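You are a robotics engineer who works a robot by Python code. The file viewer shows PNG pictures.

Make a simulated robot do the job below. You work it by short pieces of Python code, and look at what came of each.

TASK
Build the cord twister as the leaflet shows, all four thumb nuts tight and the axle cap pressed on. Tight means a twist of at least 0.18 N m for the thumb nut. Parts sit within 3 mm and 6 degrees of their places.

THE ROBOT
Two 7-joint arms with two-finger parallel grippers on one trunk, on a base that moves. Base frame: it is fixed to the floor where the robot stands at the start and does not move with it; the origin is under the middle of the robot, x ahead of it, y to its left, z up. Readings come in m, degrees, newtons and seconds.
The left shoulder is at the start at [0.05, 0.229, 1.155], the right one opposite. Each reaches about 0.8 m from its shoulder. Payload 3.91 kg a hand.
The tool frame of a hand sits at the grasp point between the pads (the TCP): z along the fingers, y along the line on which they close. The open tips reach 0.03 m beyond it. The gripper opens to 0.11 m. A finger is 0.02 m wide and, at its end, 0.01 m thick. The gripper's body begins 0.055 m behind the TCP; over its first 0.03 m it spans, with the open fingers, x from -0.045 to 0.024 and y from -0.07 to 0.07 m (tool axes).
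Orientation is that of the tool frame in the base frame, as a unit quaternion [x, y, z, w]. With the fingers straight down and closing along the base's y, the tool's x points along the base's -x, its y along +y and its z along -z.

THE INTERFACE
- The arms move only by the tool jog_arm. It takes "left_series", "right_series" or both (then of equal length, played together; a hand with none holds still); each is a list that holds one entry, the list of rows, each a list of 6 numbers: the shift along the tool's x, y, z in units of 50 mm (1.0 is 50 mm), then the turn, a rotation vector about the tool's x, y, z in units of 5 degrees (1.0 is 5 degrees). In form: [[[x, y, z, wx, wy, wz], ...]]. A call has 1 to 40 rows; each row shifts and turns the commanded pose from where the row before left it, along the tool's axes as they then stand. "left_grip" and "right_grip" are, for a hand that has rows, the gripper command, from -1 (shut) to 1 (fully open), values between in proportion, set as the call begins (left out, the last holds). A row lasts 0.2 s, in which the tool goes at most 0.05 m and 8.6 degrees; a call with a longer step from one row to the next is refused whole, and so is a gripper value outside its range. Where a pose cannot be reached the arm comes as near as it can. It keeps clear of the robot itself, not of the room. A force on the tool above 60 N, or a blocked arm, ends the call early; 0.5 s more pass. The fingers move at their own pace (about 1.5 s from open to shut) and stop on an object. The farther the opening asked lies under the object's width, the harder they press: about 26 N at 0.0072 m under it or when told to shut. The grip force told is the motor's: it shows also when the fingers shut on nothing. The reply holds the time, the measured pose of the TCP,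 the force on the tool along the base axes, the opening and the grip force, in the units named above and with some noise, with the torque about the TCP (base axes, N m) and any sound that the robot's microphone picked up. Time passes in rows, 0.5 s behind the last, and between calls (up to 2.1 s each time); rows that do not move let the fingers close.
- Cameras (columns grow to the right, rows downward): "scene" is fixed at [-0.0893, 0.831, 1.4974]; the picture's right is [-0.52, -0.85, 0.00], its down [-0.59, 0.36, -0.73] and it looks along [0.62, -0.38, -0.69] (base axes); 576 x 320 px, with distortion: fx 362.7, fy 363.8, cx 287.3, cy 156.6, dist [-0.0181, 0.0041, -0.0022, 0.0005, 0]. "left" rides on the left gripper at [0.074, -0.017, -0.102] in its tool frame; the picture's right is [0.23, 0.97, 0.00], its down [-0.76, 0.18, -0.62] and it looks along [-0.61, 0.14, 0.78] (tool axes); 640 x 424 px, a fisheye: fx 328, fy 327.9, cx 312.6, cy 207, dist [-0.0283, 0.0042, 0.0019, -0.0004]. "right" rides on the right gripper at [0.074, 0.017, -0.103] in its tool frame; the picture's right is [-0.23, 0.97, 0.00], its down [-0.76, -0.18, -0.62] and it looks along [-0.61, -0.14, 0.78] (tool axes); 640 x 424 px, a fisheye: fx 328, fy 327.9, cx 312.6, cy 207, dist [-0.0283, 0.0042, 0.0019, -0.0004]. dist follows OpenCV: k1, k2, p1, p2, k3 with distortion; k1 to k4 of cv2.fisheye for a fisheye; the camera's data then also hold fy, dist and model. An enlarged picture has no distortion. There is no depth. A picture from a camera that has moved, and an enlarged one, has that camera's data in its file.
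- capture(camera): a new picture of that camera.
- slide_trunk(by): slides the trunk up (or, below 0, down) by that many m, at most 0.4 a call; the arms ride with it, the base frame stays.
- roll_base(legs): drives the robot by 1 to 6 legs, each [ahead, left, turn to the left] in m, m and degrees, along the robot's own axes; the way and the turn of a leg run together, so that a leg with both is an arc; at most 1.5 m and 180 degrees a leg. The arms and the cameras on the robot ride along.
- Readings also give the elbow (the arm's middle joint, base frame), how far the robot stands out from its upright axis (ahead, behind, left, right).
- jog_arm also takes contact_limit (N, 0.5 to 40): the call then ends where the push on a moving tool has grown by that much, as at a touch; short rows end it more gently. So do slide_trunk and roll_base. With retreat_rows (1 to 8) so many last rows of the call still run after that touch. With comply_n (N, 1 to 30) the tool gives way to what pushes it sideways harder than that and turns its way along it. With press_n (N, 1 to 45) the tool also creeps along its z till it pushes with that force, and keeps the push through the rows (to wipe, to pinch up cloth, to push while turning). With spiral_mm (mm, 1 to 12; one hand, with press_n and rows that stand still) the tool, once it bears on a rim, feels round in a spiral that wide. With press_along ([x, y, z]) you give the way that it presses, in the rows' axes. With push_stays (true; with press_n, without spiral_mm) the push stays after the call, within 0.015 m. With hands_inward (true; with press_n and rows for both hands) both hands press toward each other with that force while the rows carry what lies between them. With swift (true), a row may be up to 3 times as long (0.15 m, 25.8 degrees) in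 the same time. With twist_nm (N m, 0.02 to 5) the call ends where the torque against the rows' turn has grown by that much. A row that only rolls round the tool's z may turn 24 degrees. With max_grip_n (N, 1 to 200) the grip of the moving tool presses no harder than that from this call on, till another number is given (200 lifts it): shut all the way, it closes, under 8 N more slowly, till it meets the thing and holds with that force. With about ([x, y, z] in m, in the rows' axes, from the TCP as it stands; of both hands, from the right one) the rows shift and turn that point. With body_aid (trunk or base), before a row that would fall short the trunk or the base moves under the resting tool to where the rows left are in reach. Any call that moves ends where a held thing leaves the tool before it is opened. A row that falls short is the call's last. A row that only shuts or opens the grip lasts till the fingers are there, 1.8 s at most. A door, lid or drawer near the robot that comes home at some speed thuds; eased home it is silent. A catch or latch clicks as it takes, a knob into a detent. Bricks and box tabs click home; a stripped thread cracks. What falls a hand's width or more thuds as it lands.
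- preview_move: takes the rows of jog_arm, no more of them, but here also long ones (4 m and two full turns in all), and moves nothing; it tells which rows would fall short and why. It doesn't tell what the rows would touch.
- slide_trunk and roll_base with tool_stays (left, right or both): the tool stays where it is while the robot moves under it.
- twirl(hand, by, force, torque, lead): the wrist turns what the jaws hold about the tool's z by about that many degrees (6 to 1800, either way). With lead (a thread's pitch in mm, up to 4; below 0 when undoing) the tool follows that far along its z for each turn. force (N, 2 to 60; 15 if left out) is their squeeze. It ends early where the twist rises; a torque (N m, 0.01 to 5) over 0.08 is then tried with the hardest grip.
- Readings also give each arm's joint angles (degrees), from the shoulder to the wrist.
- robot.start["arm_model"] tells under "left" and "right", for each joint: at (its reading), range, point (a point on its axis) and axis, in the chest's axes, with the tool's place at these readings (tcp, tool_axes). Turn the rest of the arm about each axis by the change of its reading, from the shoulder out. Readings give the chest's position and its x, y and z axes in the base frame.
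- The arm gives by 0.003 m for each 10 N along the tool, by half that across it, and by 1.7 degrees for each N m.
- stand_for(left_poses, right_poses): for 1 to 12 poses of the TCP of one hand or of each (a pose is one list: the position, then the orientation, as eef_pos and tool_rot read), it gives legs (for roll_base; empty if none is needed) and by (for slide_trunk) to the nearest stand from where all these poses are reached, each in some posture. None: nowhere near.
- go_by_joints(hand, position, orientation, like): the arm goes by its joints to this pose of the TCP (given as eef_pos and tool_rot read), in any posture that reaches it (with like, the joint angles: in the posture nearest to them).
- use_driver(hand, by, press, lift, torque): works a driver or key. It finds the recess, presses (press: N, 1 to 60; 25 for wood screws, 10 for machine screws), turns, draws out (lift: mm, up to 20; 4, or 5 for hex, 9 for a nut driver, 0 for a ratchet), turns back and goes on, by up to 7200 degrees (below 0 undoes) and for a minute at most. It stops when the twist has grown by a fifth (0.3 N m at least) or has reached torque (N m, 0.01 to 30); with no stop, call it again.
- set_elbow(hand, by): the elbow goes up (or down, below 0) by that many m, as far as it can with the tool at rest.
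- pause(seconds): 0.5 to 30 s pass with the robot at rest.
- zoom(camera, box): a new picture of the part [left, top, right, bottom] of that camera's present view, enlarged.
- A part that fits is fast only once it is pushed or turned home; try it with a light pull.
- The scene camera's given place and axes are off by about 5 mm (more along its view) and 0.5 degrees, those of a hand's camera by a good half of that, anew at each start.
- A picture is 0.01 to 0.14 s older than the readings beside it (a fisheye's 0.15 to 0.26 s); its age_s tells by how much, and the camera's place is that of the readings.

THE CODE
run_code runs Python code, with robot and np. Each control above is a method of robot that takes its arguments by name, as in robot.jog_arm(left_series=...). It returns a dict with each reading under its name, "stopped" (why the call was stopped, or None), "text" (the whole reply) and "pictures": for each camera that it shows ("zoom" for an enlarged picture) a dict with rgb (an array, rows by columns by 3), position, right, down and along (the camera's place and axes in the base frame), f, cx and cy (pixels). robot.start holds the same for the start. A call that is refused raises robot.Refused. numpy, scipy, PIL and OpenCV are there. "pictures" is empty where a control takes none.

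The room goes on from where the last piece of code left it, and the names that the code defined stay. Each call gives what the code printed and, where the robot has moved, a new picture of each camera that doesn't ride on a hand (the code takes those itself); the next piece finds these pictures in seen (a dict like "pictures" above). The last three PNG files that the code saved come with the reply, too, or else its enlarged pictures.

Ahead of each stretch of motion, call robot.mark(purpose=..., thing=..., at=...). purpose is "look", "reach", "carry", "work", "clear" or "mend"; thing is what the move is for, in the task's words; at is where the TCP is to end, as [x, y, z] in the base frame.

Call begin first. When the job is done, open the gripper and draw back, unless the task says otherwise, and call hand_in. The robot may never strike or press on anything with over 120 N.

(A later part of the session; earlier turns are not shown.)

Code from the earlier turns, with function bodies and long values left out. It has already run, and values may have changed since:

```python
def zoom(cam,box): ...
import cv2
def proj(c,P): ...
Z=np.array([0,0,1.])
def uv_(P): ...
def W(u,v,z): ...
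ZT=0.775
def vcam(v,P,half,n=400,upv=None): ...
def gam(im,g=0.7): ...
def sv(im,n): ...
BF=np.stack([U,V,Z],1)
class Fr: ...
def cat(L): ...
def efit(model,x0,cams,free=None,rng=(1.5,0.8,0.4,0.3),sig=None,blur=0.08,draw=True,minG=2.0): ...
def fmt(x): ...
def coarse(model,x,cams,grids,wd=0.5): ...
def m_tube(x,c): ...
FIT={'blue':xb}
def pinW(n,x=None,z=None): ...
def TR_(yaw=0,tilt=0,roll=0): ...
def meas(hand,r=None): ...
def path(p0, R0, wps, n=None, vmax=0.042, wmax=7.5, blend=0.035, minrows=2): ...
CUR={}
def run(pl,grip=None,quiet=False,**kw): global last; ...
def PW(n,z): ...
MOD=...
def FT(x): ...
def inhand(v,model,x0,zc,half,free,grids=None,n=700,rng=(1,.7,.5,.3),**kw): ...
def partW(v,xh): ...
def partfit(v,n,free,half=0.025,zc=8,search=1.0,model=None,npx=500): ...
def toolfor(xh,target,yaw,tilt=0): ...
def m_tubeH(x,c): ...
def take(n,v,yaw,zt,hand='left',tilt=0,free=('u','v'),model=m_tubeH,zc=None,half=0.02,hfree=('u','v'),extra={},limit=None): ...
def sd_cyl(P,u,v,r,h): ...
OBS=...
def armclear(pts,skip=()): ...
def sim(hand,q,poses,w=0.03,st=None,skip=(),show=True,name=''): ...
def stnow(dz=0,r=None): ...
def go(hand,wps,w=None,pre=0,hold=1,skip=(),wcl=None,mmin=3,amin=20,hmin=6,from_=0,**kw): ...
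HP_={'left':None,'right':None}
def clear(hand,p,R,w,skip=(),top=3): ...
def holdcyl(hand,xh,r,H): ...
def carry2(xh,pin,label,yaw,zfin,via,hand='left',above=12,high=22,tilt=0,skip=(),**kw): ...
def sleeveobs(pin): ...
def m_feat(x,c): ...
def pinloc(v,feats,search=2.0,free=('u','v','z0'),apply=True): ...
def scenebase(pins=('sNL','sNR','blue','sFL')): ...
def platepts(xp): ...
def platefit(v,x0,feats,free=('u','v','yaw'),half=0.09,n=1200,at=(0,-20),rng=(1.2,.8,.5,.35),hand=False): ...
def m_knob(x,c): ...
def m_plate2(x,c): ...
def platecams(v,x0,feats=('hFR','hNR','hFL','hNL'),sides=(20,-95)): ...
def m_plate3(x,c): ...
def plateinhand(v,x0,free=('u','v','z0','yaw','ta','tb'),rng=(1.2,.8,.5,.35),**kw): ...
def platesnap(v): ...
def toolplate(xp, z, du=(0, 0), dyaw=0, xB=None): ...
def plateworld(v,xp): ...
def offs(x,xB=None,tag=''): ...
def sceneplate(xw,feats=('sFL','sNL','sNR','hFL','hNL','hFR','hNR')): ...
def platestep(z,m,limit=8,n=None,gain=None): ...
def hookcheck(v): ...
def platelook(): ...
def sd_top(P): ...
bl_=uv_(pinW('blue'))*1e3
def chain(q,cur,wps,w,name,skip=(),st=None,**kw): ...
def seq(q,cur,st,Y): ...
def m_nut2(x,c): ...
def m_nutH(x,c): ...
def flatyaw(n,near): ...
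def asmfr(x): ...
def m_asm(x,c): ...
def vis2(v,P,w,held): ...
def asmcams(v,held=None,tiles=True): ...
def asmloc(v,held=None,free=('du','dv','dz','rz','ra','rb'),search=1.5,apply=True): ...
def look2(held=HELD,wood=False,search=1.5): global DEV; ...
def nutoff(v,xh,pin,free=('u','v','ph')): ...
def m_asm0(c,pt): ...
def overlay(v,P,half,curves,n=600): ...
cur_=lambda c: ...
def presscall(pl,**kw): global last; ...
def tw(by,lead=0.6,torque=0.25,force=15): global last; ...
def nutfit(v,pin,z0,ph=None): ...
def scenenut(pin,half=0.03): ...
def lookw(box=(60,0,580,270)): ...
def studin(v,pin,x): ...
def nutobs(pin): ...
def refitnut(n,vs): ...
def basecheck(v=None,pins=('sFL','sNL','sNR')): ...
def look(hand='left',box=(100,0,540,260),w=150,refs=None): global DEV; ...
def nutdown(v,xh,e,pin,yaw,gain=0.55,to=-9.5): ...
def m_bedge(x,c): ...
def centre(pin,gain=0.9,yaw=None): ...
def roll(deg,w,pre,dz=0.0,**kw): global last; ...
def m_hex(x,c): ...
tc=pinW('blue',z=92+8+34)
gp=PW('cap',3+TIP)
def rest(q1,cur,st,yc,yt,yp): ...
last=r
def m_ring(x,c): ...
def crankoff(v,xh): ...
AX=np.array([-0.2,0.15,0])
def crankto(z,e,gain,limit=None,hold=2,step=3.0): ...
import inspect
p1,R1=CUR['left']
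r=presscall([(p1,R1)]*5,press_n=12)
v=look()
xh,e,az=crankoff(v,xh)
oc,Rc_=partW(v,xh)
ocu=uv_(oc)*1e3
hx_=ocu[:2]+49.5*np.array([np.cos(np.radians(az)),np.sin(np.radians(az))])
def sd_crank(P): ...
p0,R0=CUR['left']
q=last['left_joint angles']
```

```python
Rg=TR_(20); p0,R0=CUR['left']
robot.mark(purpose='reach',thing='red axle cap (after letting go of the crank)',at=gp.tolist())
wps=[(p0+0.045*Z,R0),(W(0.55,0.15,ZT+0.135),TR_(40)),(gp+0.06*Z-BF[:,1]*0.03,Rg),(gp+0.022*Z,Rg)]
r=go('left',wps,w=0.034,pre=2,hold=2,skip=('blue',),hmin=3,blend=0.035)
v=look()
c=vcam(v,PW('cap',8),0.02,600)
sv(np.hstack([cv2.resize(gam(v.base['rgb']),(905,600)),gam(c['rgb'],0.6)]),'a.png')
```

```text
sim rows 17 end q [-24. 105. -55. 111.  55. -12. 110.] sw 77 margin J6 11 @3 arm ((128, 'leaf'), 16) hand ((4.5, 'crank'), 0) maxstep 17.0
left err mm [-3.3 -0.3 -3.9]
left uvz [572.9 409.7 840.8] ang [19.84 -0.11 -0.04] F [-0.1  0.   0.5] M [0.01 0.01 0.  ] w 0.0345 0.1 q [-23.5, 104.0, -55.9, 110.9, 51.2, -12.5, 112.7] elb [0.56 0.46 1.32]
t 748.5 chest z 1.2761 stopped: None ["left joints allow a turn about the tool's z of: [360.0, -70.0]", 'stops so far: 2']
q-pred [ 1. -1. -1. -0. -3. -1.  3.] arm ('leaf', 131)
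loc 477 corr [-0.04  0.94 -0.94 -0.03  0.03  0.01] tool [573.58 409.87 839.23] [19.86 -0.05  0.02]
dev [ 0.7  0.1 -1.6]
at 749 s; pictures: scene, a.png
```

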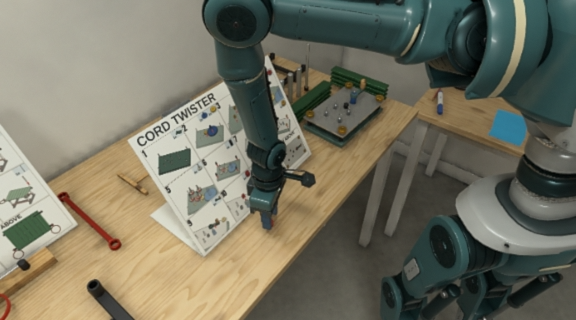

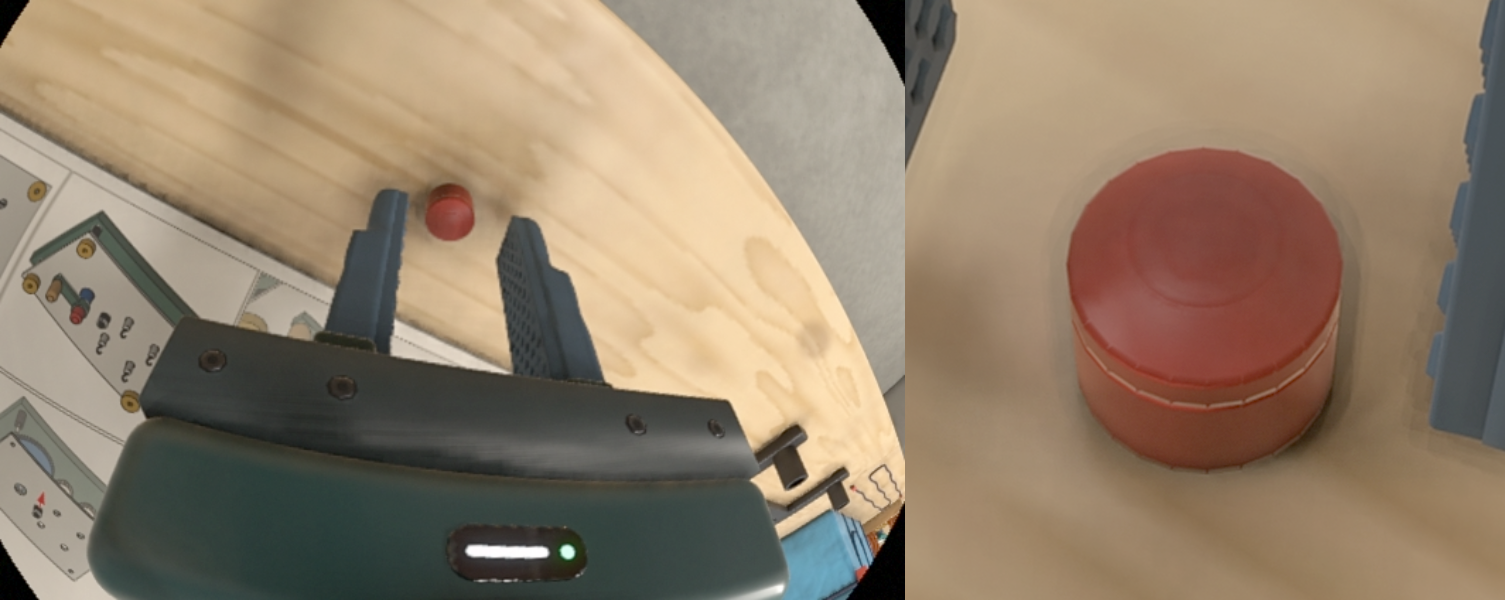

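```python
def m_cap(x,c):
    f=FT(x); cp=c['position']
    return cat([f.circ(cp,x['r'],x['H'],95,265),f.circ(cp,x['r'],0,-60,60),f.sil(cp,x['r'],1,8,n=8)])
x,im=partfit(v,'cap',['u','v','r','H'],half=0.016,zc=7,model=m_cap,npx=700); print(fmt(x))
zs=zoom('scene',(296,62,400,150))
sv(np.hstack([im,cv2.resize(gam(zs['rgb'],0.8),(827,700))]),'a.png')
```

```text
cap {'u': np.float64(-0.02), 'v': np.float64(0.0), 'r': np.float64(0.05), 'H': np.float64(-0.22)} 0.017
{'u': 576.14, 'v': 409.99, 'r': 8.95, 'H': 12.7, '_rms': 0.02}
at 749 s; pictures: a.png
```

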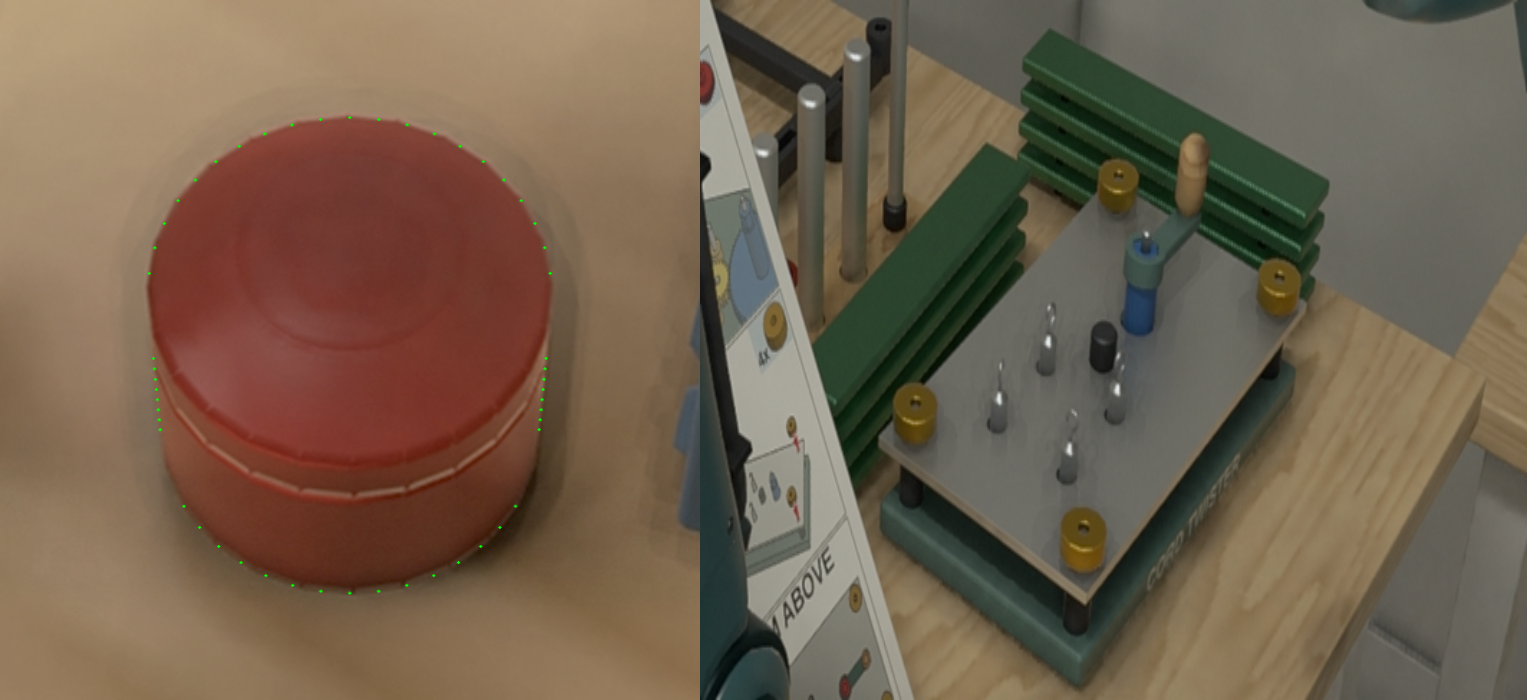

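```python
def m_capH(x,c):
    f=FT(x); cp=c['position']
    return cat([f.circ(cp,x['r'],x['H'],120,240),f.circ(cp,x['r'],0,-50,50)])
FIT['cap']=x; MOD['ca']=m_cap
v,xh,im=take('cap',v,20,2.8,model=m_capH,zc=7,half=0.018)
sv(np.hstack([cv2.resize(gam(v.base['rgb']),(679,450)),im]),'a.png')
```

```text
cap {'u': np.float64(0.0), 'v': np.float64(-0.0)} 0.02
F [0.3, -0.9, 0.8] None
left uvz [576.2 410.8 822.2] ang [19.84 -0.11 -0.04] F [ 0.2 -0.5  0.3] M [-0.   -0.01 -0.01] w 0.0168 25.6 q [-26.3, 100.2, -52.0, 107.3, 54.5, -13.7, 107.9] elb [0.56 0.47 1.31]
t 750.2 chest z 1.2761 stopped: None ["left joints allow a turn about the tool's z of: [360.0, -70.0]", 'stops so far: 2']
loc 329 corr [-0.28  0.34 -0.73  0.    0.03  0.06] tool [577.29 409.97 821.01] [19.89 -0.03  0.01]
dev [ 0.7 -0.1 -0.5]
expected in hand [ -1.09   0.4  -33.31]
{'u': -1.12, 'v': 0.42, 'r': 8.95, 'H': 12.7, 'z0': -33.31, 'ta': 0.0, 'tb': 0.0, '_hand': 1.0, '_rms': 0.09}
at 750 s; pictures: scene, a.png
```

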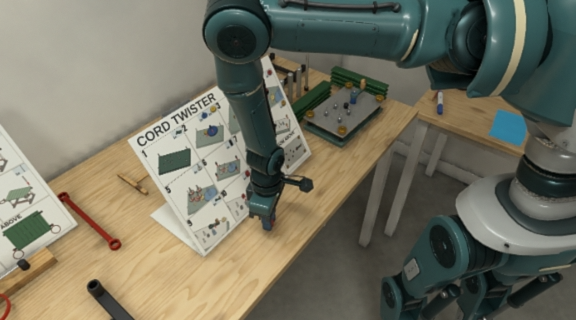

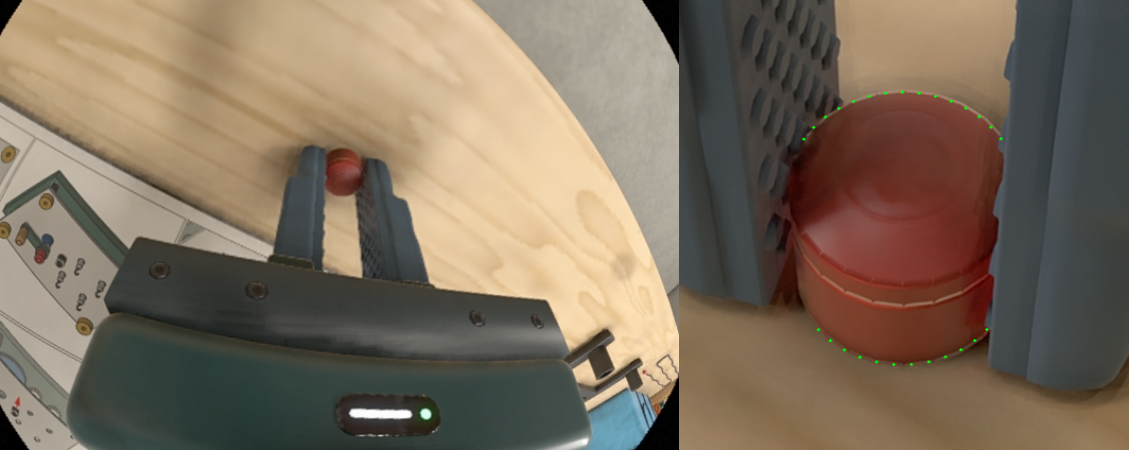

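```python
print(uv_(pinW('blue'))*1e3-[0,0,ZT*1e3]); assert abs(pinW('blue')[2]-ZT-0.0917)<0.001
holdcyl('left',xh,9,15.5); OBS.pop('cap',None)
p0,R0=CUR['left']
via=[(p0+0.05*Z,R0),(W(0.56,0.12,ZT+0.15),TR_(25))]
r=carry2(xh,'blue','red axle cap onto the axle tip',30,82.3,via,above=17,high=18,hold=2,hmin=6,mmin=6)
v=look()
def capoff(v,xh,free=('u','v')):
    xh,im=inhand(v,m_capH,xh,7,0.018,list(free),n=500,rng=(.8,.5,.3)); o,Rp=partW(v,xh); e=uv_(o-pinW('blue',z=0))*1e3
    print('in hand',{k:round(float(xh[k]),2) for k in ('u','v','z0','_rms')},'cap bottom rel axle foot',e.round(2))
    c=vcam(v,pinW('blue',z=88),0.024,700); im2=gam(c['rgb'],0.55).copy(); f=Fr(pinW('blue',z=0)+BF@np.r_[AX[:2],0]*1e-3,BF)
    for Pc,col in ((f.circ(c['position'],11.97,82.3)[0],(0,255,0)),(f.circ(c['position'],11.97,70.3,-60,60)[0],(0,255,0)),(f.circ(c['position'],2.0,91.66)[0],(255,255,0)),(f.circ(c['position'],3.0,82,-80,80)[0],(255,255,0))):
        for q in proj(c,Pc): cv2.circle(im2,(int(round(q[0]*16)),int(round(q[1]*16))),16,col,-1,cv2.LINE_AA,4)
    sv(np.hstack([cv2.resize(gam(v.base['rgb']),(755,500)),im,cv2.resize(im2,(500,500))]),'a.png'); sv(im2,'b.png'); return xh,e
xh,e=capoff(v,xh)
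```

```text
[638.2393 -91.6013  91.6637]
sim rows 17 end q [  46.   23.  -42.   74.   44. -100.  105.] sw -44 margin J6 10 @12 arm ((120, 'leaf'), 0) hand ((19.9, 'crank'), 16) maxstep 21.0
left err mm [ 2.9  2.1 -1.1]
left uvz [642.3 -89.3 928.6] ang [29.95  0.05 -0.1 ] F [ 0.2 -0.9  0. ] M [-0.01  0.04  0.03] w 0.0169 25.7 q [45.6, 23.0, -41.2, 74.5, 43.3, -99.7, 104.5] elb [0.55 0.19 1.08]
t 754.1 chest z 1.2744 stopped: None ["left joints allow a turn about the tool's z of: [290.0, -110.0]", 'stops so far: 2']
q-pred [-0.  0.  1.  0. -0. -0. -0.] arm ('leaf', 154)
loc 1501 corr [ 1.27 -0.91 -0.55 -0.01 -0.01 -0.02] tool [643.34 -90.57 928.6 ] [30.    0.02 -0.1 ]
dev [ 3.9  0.8 -1.1]
in hand {'u': -1.01, 'v': 0.23, 'z0': -33.31, '_rms': 0.04} cap bottom rel axle foot [  4.12   0.68 107.58]
at 754 s; pictures: scene, a.png, b.png
```

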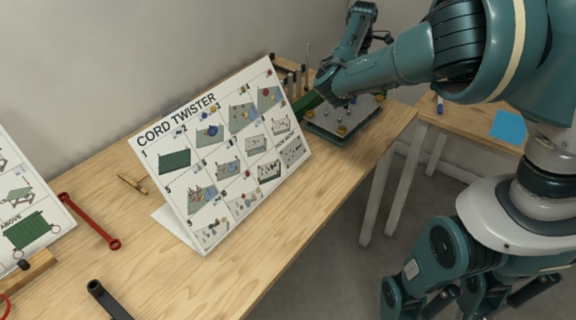

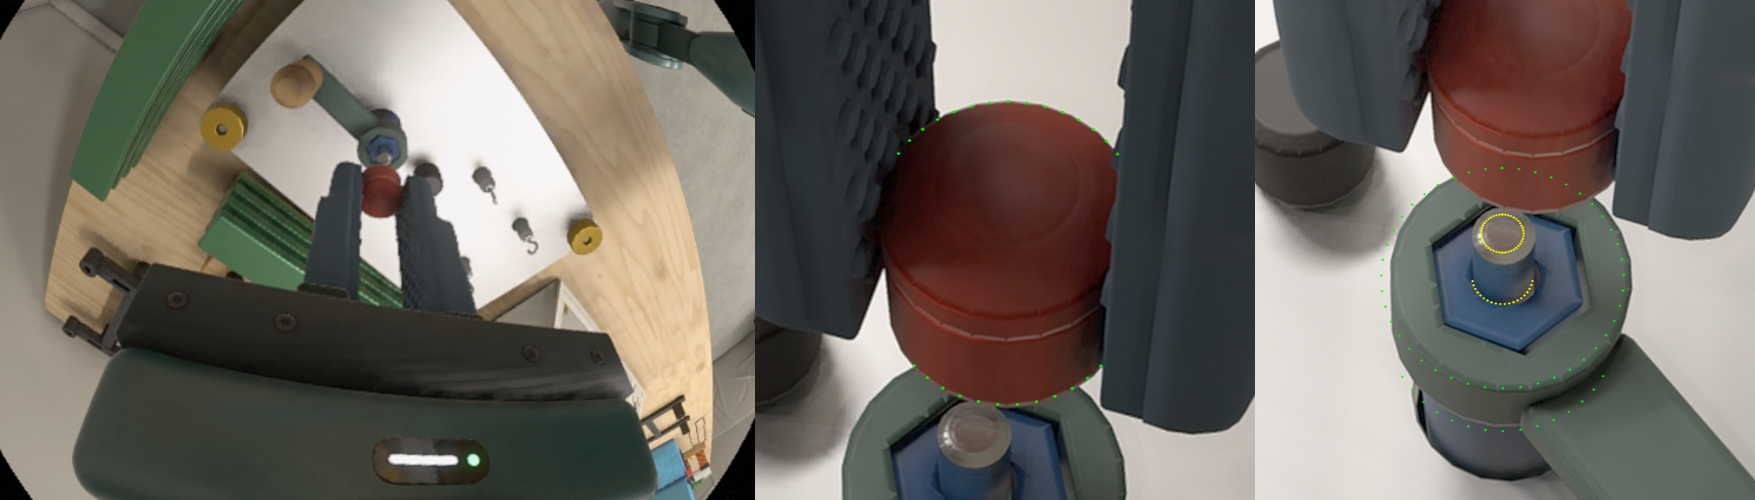

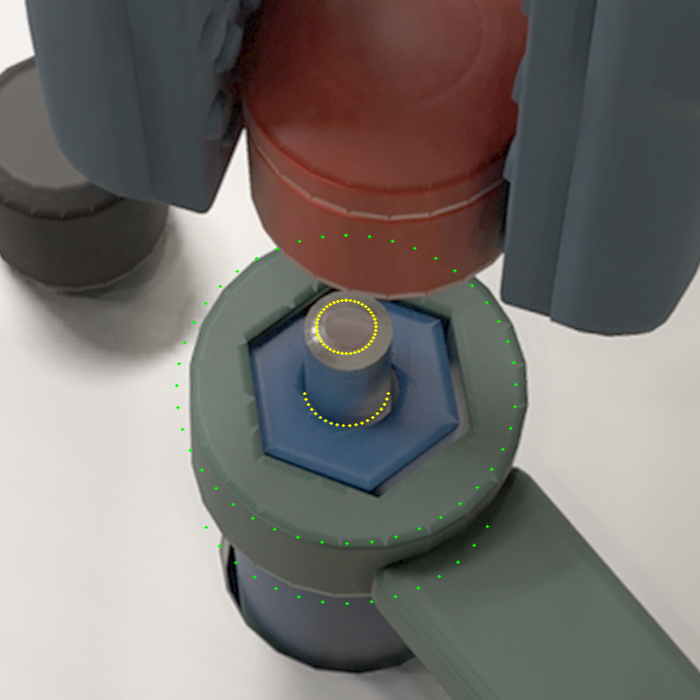

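```python
def capto(z,e,gain,limit=None,hold=2,step=3.0,first=1.0):
    o=partW(v,xh)[0]; tgt=o-BF@np.r_[gain*(e-AX)[:2],0]*1e-3; p1,Rt=toolfor(xh,tgt,30); D=e[2]-z
    zs=[min(first,D/3)]; zs+=list(np.linspace(zs[0],D,int(np.ceil((D-zs[0])/step))+1)[1:]); po=[(p1-k*1e-3*Z,Rt) for k in zs]
    return run({'left':po+[po[-1]]*hold},**({'contact_limit':limit} if limit else {}))
r=capto(95.0,e,0.85,hold=2,step=4.5,first=3.5)
v=look(); xh,e=capoff(v,xh); print(e-AX)
```

```text
left err mm [-2.8  1.8  0.7]
left uvz [636.9 -89.3 916.7] ang [29.95  0.05 -0.1 ] F [0.2 0.1 0.6] M [ 0.01 -0.01 -0.01] w 0.0169 26.2 q [44.4, 22.6, -41.6, 73.9, 42.6, -98.3, 104.6] elb [0.55 0.19 1.08]
t 755.4 chest z 1.2744 stopped: None ["left joints allow a turn about the tool's z of: [290.0, -110.0]", 'stops so far: 2']
loc 1337 corr [ 1.22 -0.05  0.33  0.05  0.01  0.08] tool [639.18 -90.58 916.14] [30.03  0.05 -0.09]
dev [-0.5  0.5  0.1]
in hand {'u': -1.07, 'v': 0.21, 'z0': -33.31, '_rms': 0.07} cap bottom rel axle foot [-0.09  0.6  95.13]
[ 0.1123  0.4526 95.1304]
at 755 s; pictures: scene, a.png, b.png
```

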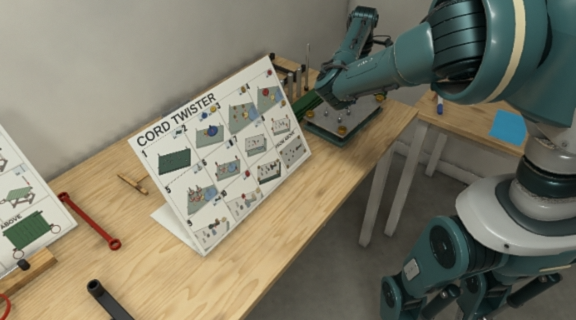

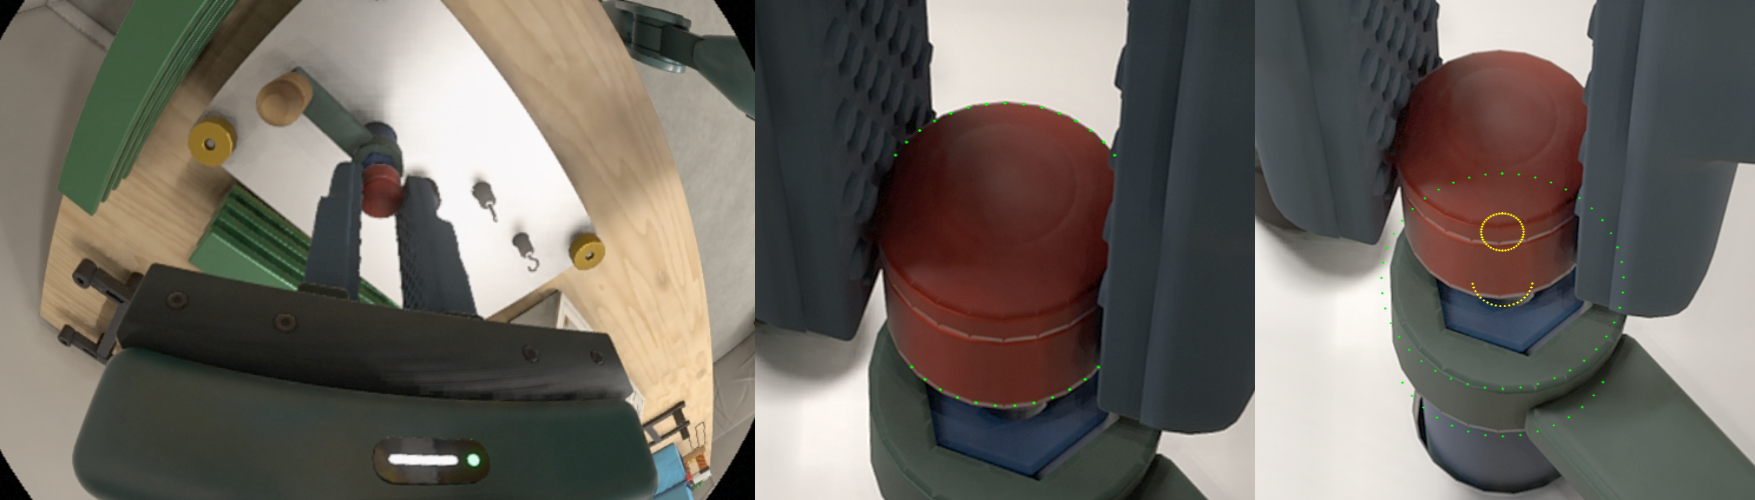

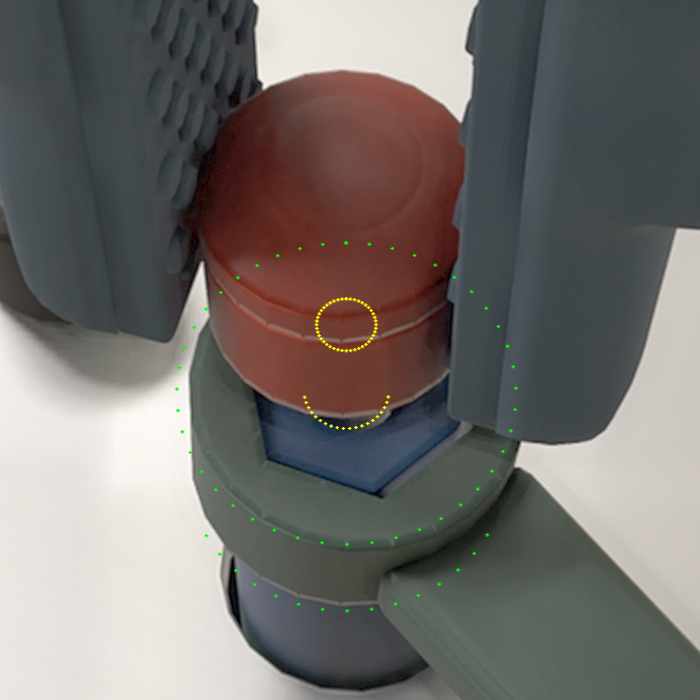

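```python
r=capto(81.5,e,0.6,limit=6,hold=0,step=2.0,first=1.5)
print(r['text'][:330]); print([l for l in r['text'].split('\n') if 'sound' in l or 'hear' in l or 'click' in l])
v=look(); xh,e=capoff(v,xh); print(e-AX)
```

```text
left err mm [-0.2  0.7  2.6]
left uvz [638.9 -90.2 905.1] ang [29.95  0.06  0.41] F [0.2 0.3 2.2] M [ 0.02 -0.04 -0.03] w 0.0169 26.1 q [44.6, 22.4, -43.1, 71.8, 43.1, -96.5, 104.4] elb [0.55 0.2  1.08]
t 757.3 chest z 1.2749 stopped: None ["left joints allow a turn about the tool's z of: [290.0, -110.0]", 'stops so far: 2']
clock: 757.3
left_eef_pos: [0.6262, 0.1557, 0.9051]
left_tool_rot: [-0.438, 0.899, 0.003, -0.002]
left_contact_force: [0.1, 0.4, 2.2]
left_moment: [0.03, -0.03, -0.03]
left_gripper_width: 0.0169
left_gripper_force: 26.1
left_joint angles: [44.6, 22.4, -43.1, 71.8, 43.1, -96.5, 104.4]
left_elbow: [0.4323, 0.385, 1.0787]
right_eef
[]
loc 1169 corr [0.26 0.95 0.83 0.07 0.06 0.03] tool [638.98 -91.29 905.53] [30.02  0.03  0.41]
dev [-0.1 -0.4  3. ]
in hand {'u': -1.1, 'v': 0.14, 'z0': -33.31, '_rms': 0.08} cap bottom rel axle foot [-0.41  0.08 84.52]
[-0.2145 -0.0689 84.5175]
at 757 s; pictures: scene, a.png, b.png
```

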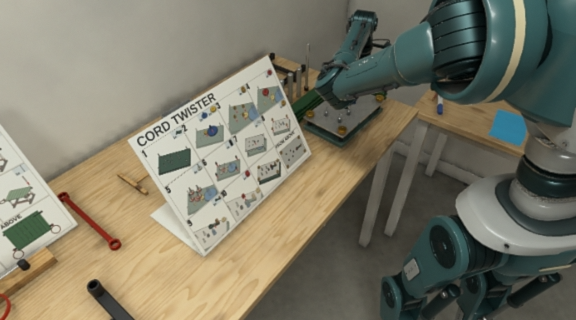

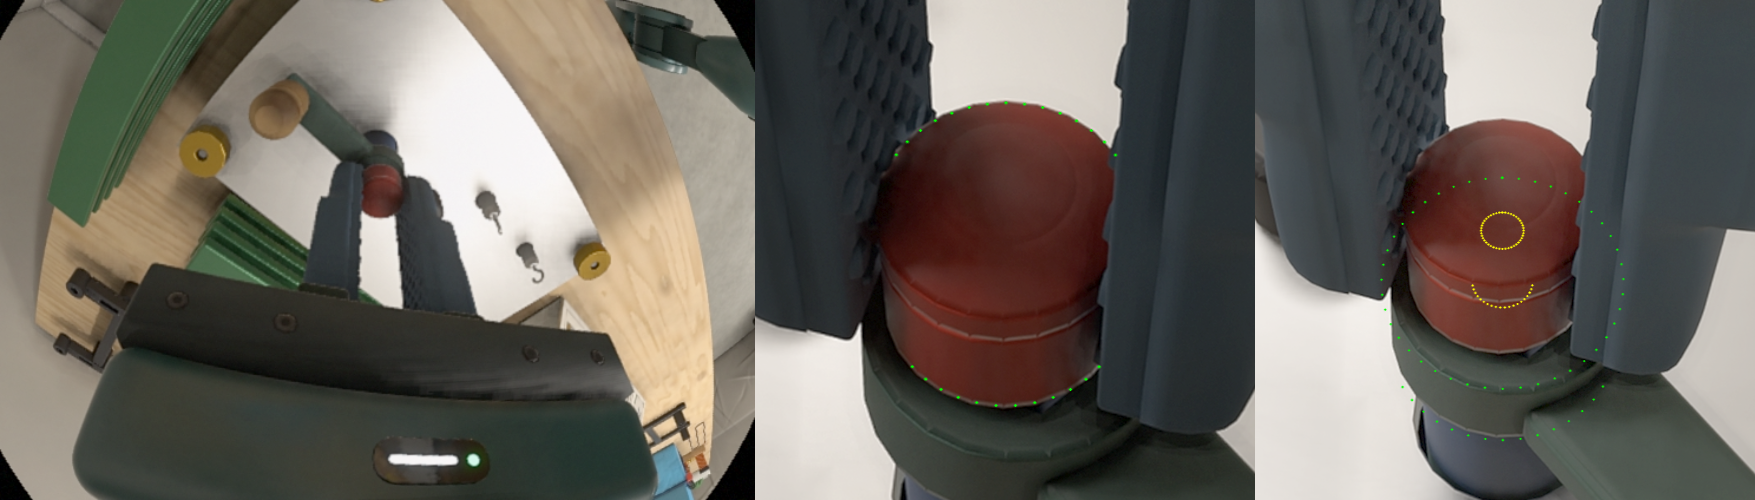

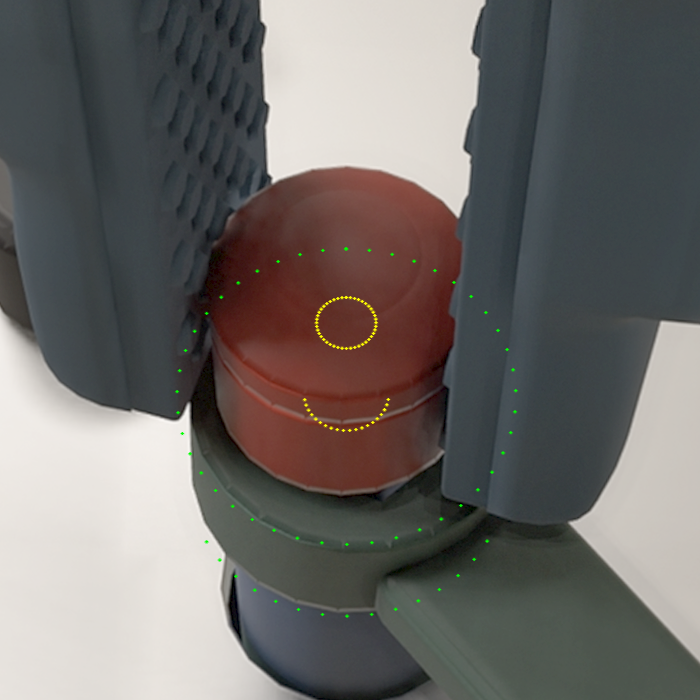

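```python
robot.mark(purpose='work',thing='press the red axle cap home',at=[float(a) for a in (CUR['left'][0]-0.002*Z)])
p1,R1=CUR['left']
r=presscall([(p1,R1)]*9,press_n=25)
print(r['text'])
v=look(); xh,e=capoff(v,xh,('u','v','z0')); print(e-AX)
```

```text
left uvz [638.8 -89.4 903.1] ang [30.05  0.05  0.15] F [-2.3  5.7 23.8] M [ 0.08  0.07 -0.01] w 0.0168 26.4 q [44.5, 22.1, -43.0, 70.8, 42.8, -95.6, 103.9] elb [0.54 0.19 1.08]
t 759.3 chest z 1.276 stopped: None ["left joints allow a turn about the tool's z of: [290.0, -110.0]", 'heard: snap', 'stops so far: 2']
clock: 759.3
left_eef_pos: [0.6258, 0.1564, 0.9031]
left_tool_rot: [-0.439, 0.899, 0.001, -0.001]
left_contact_force: [-4.3, 4.4, 23.8]
left_mean force: [-2.99, 3.73, 20.07]
left_moment: [0.05, 0.1, -0.01]
left_gripper_width: 0.0168
left_gripper_force: 26.4
left_joint angles: [44.5, 22.1, -43.0, 70.8, 42.8, -95.6, 103.9]
left_elbow: [0.4311, 0.3816, 1.081]
right_eef_pos: [0.379, -0.0831, 1.2334]
right_tool_rot: [0.297, 0.955, -0.001, 0.003]
right_contact_force: [-0.7, 1.1, 0.1]
right_mean force: [0.05, -0.05, 0.07]
right_moment: [0.0, -0.02, 0.01]
right_gripper_width: 0.0296
right_gripper_force: 0.1
right_joint angles: [107.9, 34.8, -84.1, 105.7, -71.5, 101.2, -95.2]
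right_elbow: [0.1802, -0.2941, 1.3588]
left joints allow a turn about the tool's z of: [290.0, -110.0]
trunk travel left (down, up): [-0.495, 0.008]
robot x, y, heading: [0.0556, 0.1823, -23.2]
stands out: [0.594, 0.295, 0.406, 0.45]
chest position: [0.0537, 0.1826, 1.276]
chest axes: [[0.9179, -0.3967, 0.0027], [0.3967, 0.9179, 0.0005], [-0.0027, 0.0006, 1.0]]
heard: snap
stops so far: 2
loc 1126 corr [ 0.72  0.1  -1.1   0.01  0.07  0.  ] tool [639.24 -91.19 901.45] [30.04  0.07  0.12]
dev [ 0.4 -1.8 -1.7]
in hand {'u': 0.77, 'v': 0.91, 'z0': -34.95, '_rms': 0.03} cap bottom rel axle foot [ 1.13  1.62 78.8 ]
[ 1.3345  1.474  78.7992]
at 759 s; pictures: scene, a.png, b.png
```

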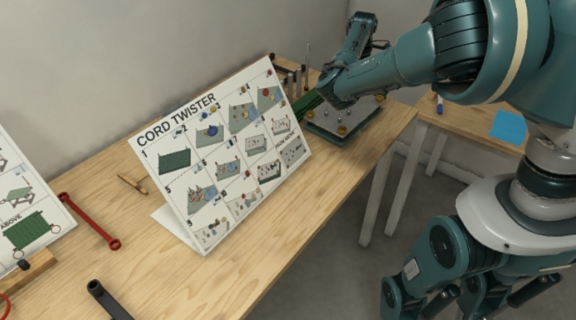

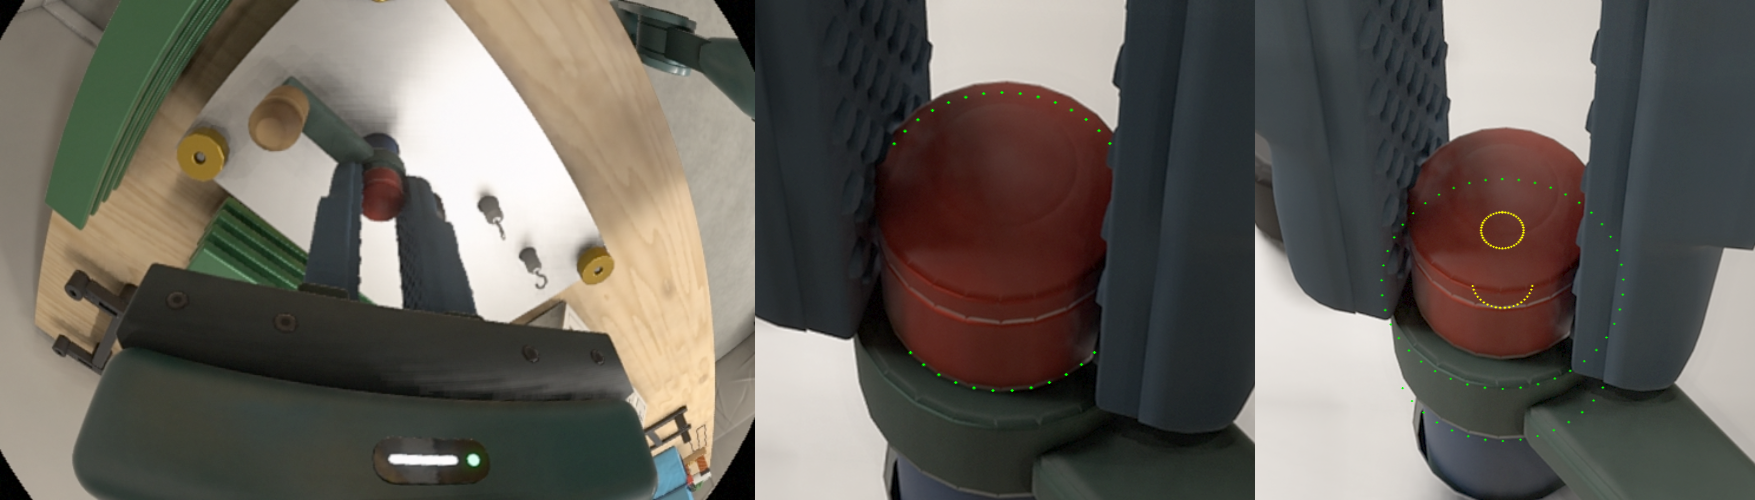

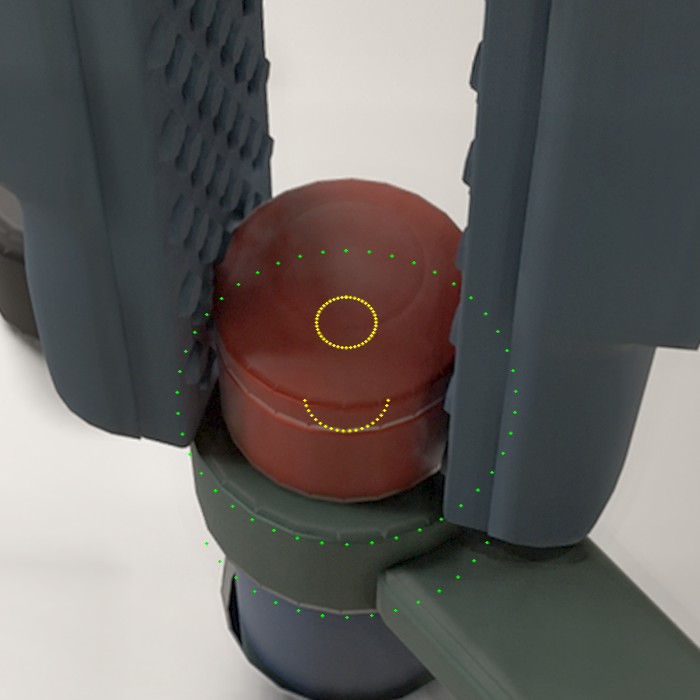

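```python
ax=uv_(pinW('blue',z=0))*1e3; print(ax)
def capz(v,z0=83.0,free=('z0',),model=m_capH):
    c=vcam(v,pinW('blue',z=89),0.018,600)
    x0=dict(u=ax[0]+AX[0],v=ax[1]+AX[1],r=8.95,H=12.7,z0=z0,ta=0,tb=0)
    x0=coarse(model,x0,[c],dict(z0=z0*0+np.linspace(-2.5,2.5,21)),0.3)
    x,im=efit(model,x0,[c],free=list(free),rng=(.6,.4,.3)); print(fmt(x)); return x,im[0]
x1,im=capz(v); x2,im2=capz(v,free=('z0','v'))
sv(np.hstack([im,im2]),'a.png')
```

```text
[638.2393 -91.6013 787.7039]
{'u': 638.04, 'v': -91.45, 'r': 8.95, 'H': 12.7, 'z0': 82.89, 'ta': 0.0, 'tb': 0.0, '_rms': 0.06}
{'u': 638.04, 'v': -91.62, 'r': 8.95, 'H': 12.7, 'z0': 83.04, 'ta': 0.0, 'tb': 0.0, '_rms': 0.03}
at 759 s; pictures: a.png
```

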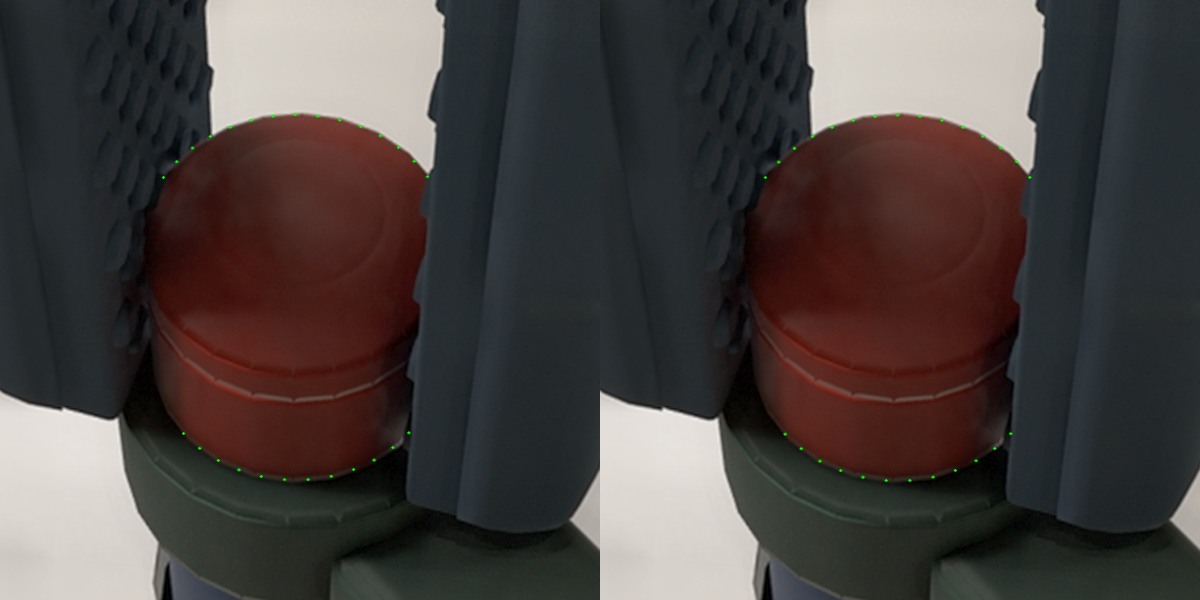

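```python
robot.mark(purpose='work',thing='light pull to check the axle cap',at=[float(a) for a in (CUR['left'][0]+0.001*Z)])
r=robot.pause(seconds=0.5); last=r
print(r['left_mean force'],r['left_contact_force'],r['left_eef_pos'],r['left_gripper_width'])
sv(np.zeros((8,8,3),np.uint8),'a.png')
```

```text
[-4.66, 4.58, 24.06] [-4.0, 5.0, 24.4] [0.6258, 0.1564, 0.9031] 0.0168
at 760 s; pictures: scene, a.png
```

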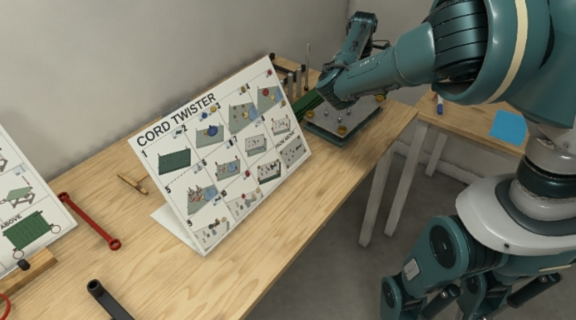

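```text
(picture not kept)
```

```python
def up_(rows,limit):
    global last
    r=robot.jog_arm(left_series=[[[0,0,-d/50,0,0,0] for d in rows]],contact_limit=limit); last=r
    print('F',r['left_contact_force'],'mean',r.get('left_mean force'),'z',round(r['left_eef_pos'][2]*1e3,1),'w',r['left_gripper_width'],r['stopped'],[l for l in r['text'].split('\n') if l.startswith('heard')]); return r
r=up_([2.2,2.2,1.8,1.3,0.7,0,0],26)
CUR['left']=meas('left',r)
v=look(); x1,im=capz(v,free=('z0','v'))
sv(np.hstack([cv2.resize(gam(v.base['rgb']),(905,600)),im]),'a.png')
```

```text
F [-2.9, 3.3, 11.2] mean [-2.19, 2.91, 11.59] z 903.1 w 0.0168 None []
loc 1119 corr [ 0.68  0.03 -1.13  0.02  0.07  0.  ] tool [639.26 -91.21 901.41] [30.03  0.09  0.21]
dev [ 0.4 -1.8 -1.7]
{'u': 638.04, 'v': -91.63, 'r': 8.95, 'H': 12.7, 'z0': 83.04, 'ta': 0.0, 'tb': 0.0, '_rms': 0.03}
at 761 s; pictures: scene, a.png
```

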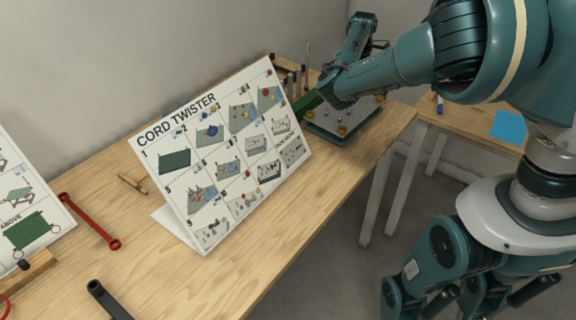

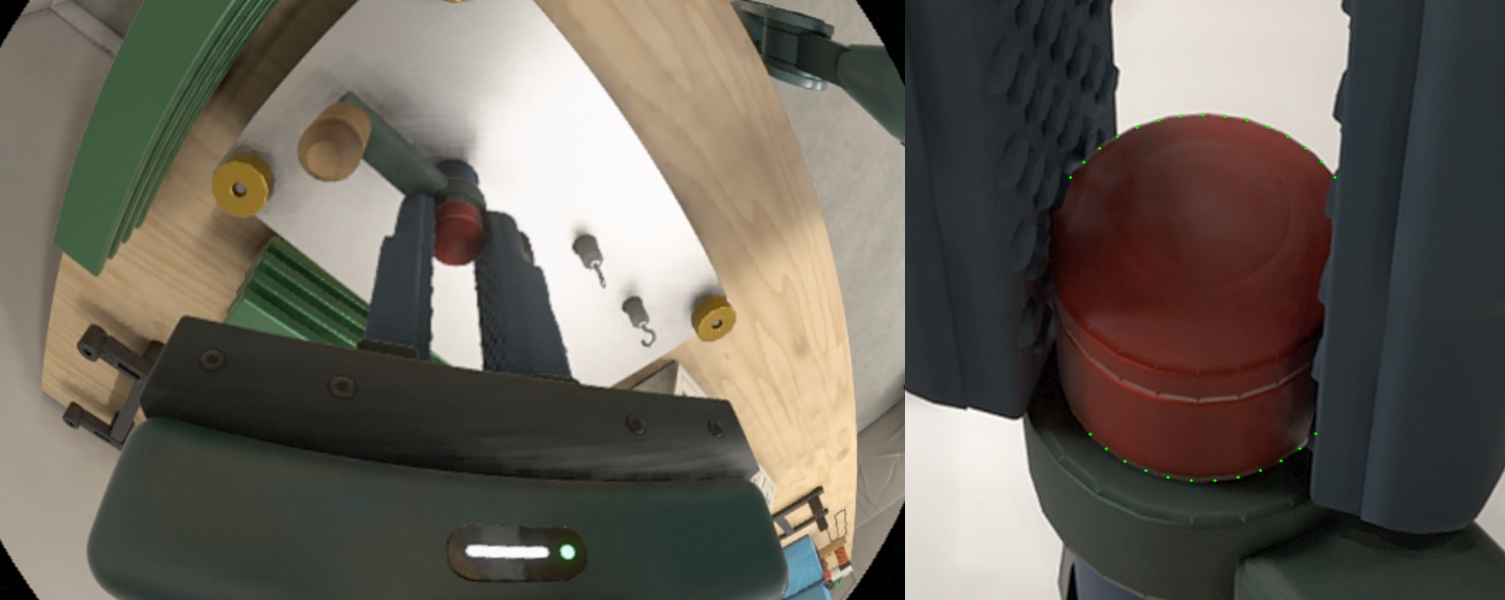

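```python
r=up_([2.0,2.0,1.5,1.2,1.0,0.8,0,0],14.5)
CUR['left']=meas('left',r)
v=look(); x1,im=capz(v,free=('z0','v'))
sv(np.hstack([cv2.resize(gam(v.base['rgb']),(905,600)),im]),'a.png')
```

```text
F [-0.3, 0.6, -0.3] mean [0.03, 0.2, 0.08] z 905.2 w 0.0168 None ['heard: pop']
loc 1176 corr [ 0.04 -0.42 -1.06  0.01  0.05  0.08] tool [638.95 -91.   905.35] [30.01  0.1   0.43]
dev [ 0.1 -1.   0.1]
{'u': 638.04, 'v': -91.11, 'r': 8.95, 'H': 12.7, 'z0': 86.33, 'ta': 0.0, 'tb': 0.0, '_rms': 0.08}
at 763 s; pictures: scene, a.png
```

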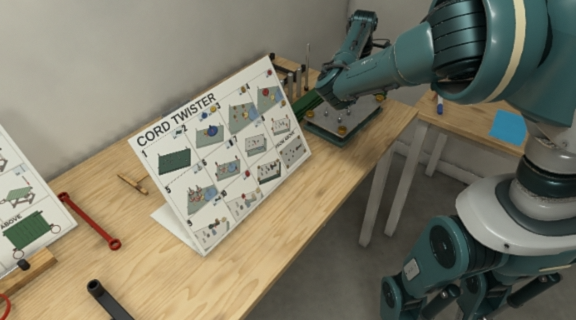

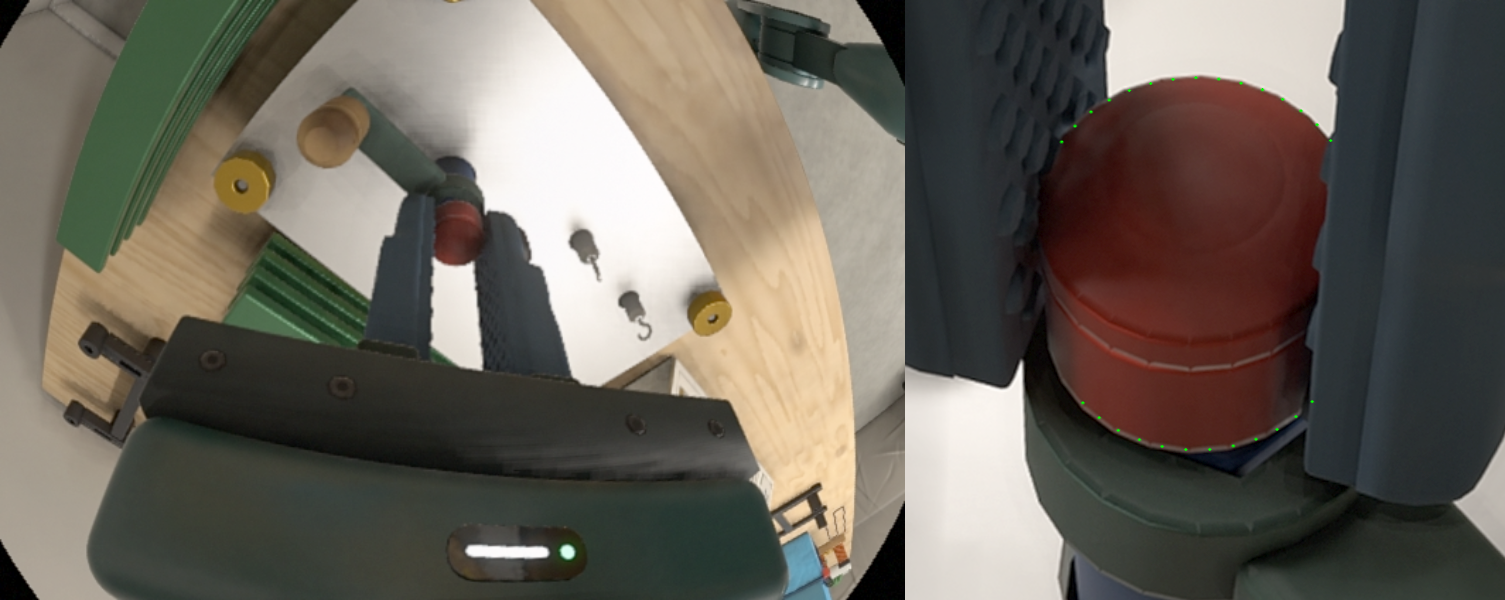

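```python
xh=dict(xh,u=-1.1,v=0.15,z0=-30.7)
xh,e=capoff(v,xh); print(e-AX)
robot.mark(purpose='mend',thing='red axle cap: lift it clear after the pull freed it',at=[float(a) for a in (CUR['left'][0]+0.008*Z)])
p1,R1=CUR['left']
po=[(p1+k*1e-3*Z,R1) for k in (2.5,6.0,8.5,8.5,8.5)]
r=run({'left':po},contact_limit=6)
v=look(); xh,e=capoff(v,xh); print(e-AX)
```

```text
in hand {'u': -1.26, 'v': 0.16, 'z0': -30.7, '_rms': 0.04} cap bottom rel axle foot [-0.62  0.28 86.95]
[-0.4228  0.1323 86.9489]
left err mm [-1.1  0.7  0.3]
left uvz [637.8 -90.3 914.1] ang [30.06  0.16  0.46] F [-0.5 -1.   0.6] M [-0.01 -0.02  0.  ] w 0.0168 25.8 q [44.8, 22.5, -42.3, 73.0, 43.1, -98.0, 104.6] elb [0.55 0.19 1.08]
t 764.4 chest z 1.2756 stopped: None ["left joints allow a turn about the tool's z of: [290.0, -110.0]", 'stops so far: 2']
loc 1245 corr [ 0.75 -0.55 -0.97  0.02 -0.    0.06] tool [638.85 -91.18 913.6 ] [30.03  0.11  0.37]
dev [-0.1 -0.2 -0.3]
in hand {'u': -1.25, 'v': 0.16, 'z0': -30.7, '_rms': 0.04} cap bottom rel axle foot [-0.7   0.08 95.2 ]
[-0.4999 -0.0677 95.1972]
at 764 s; pictures: scene, a.png, b.png
```

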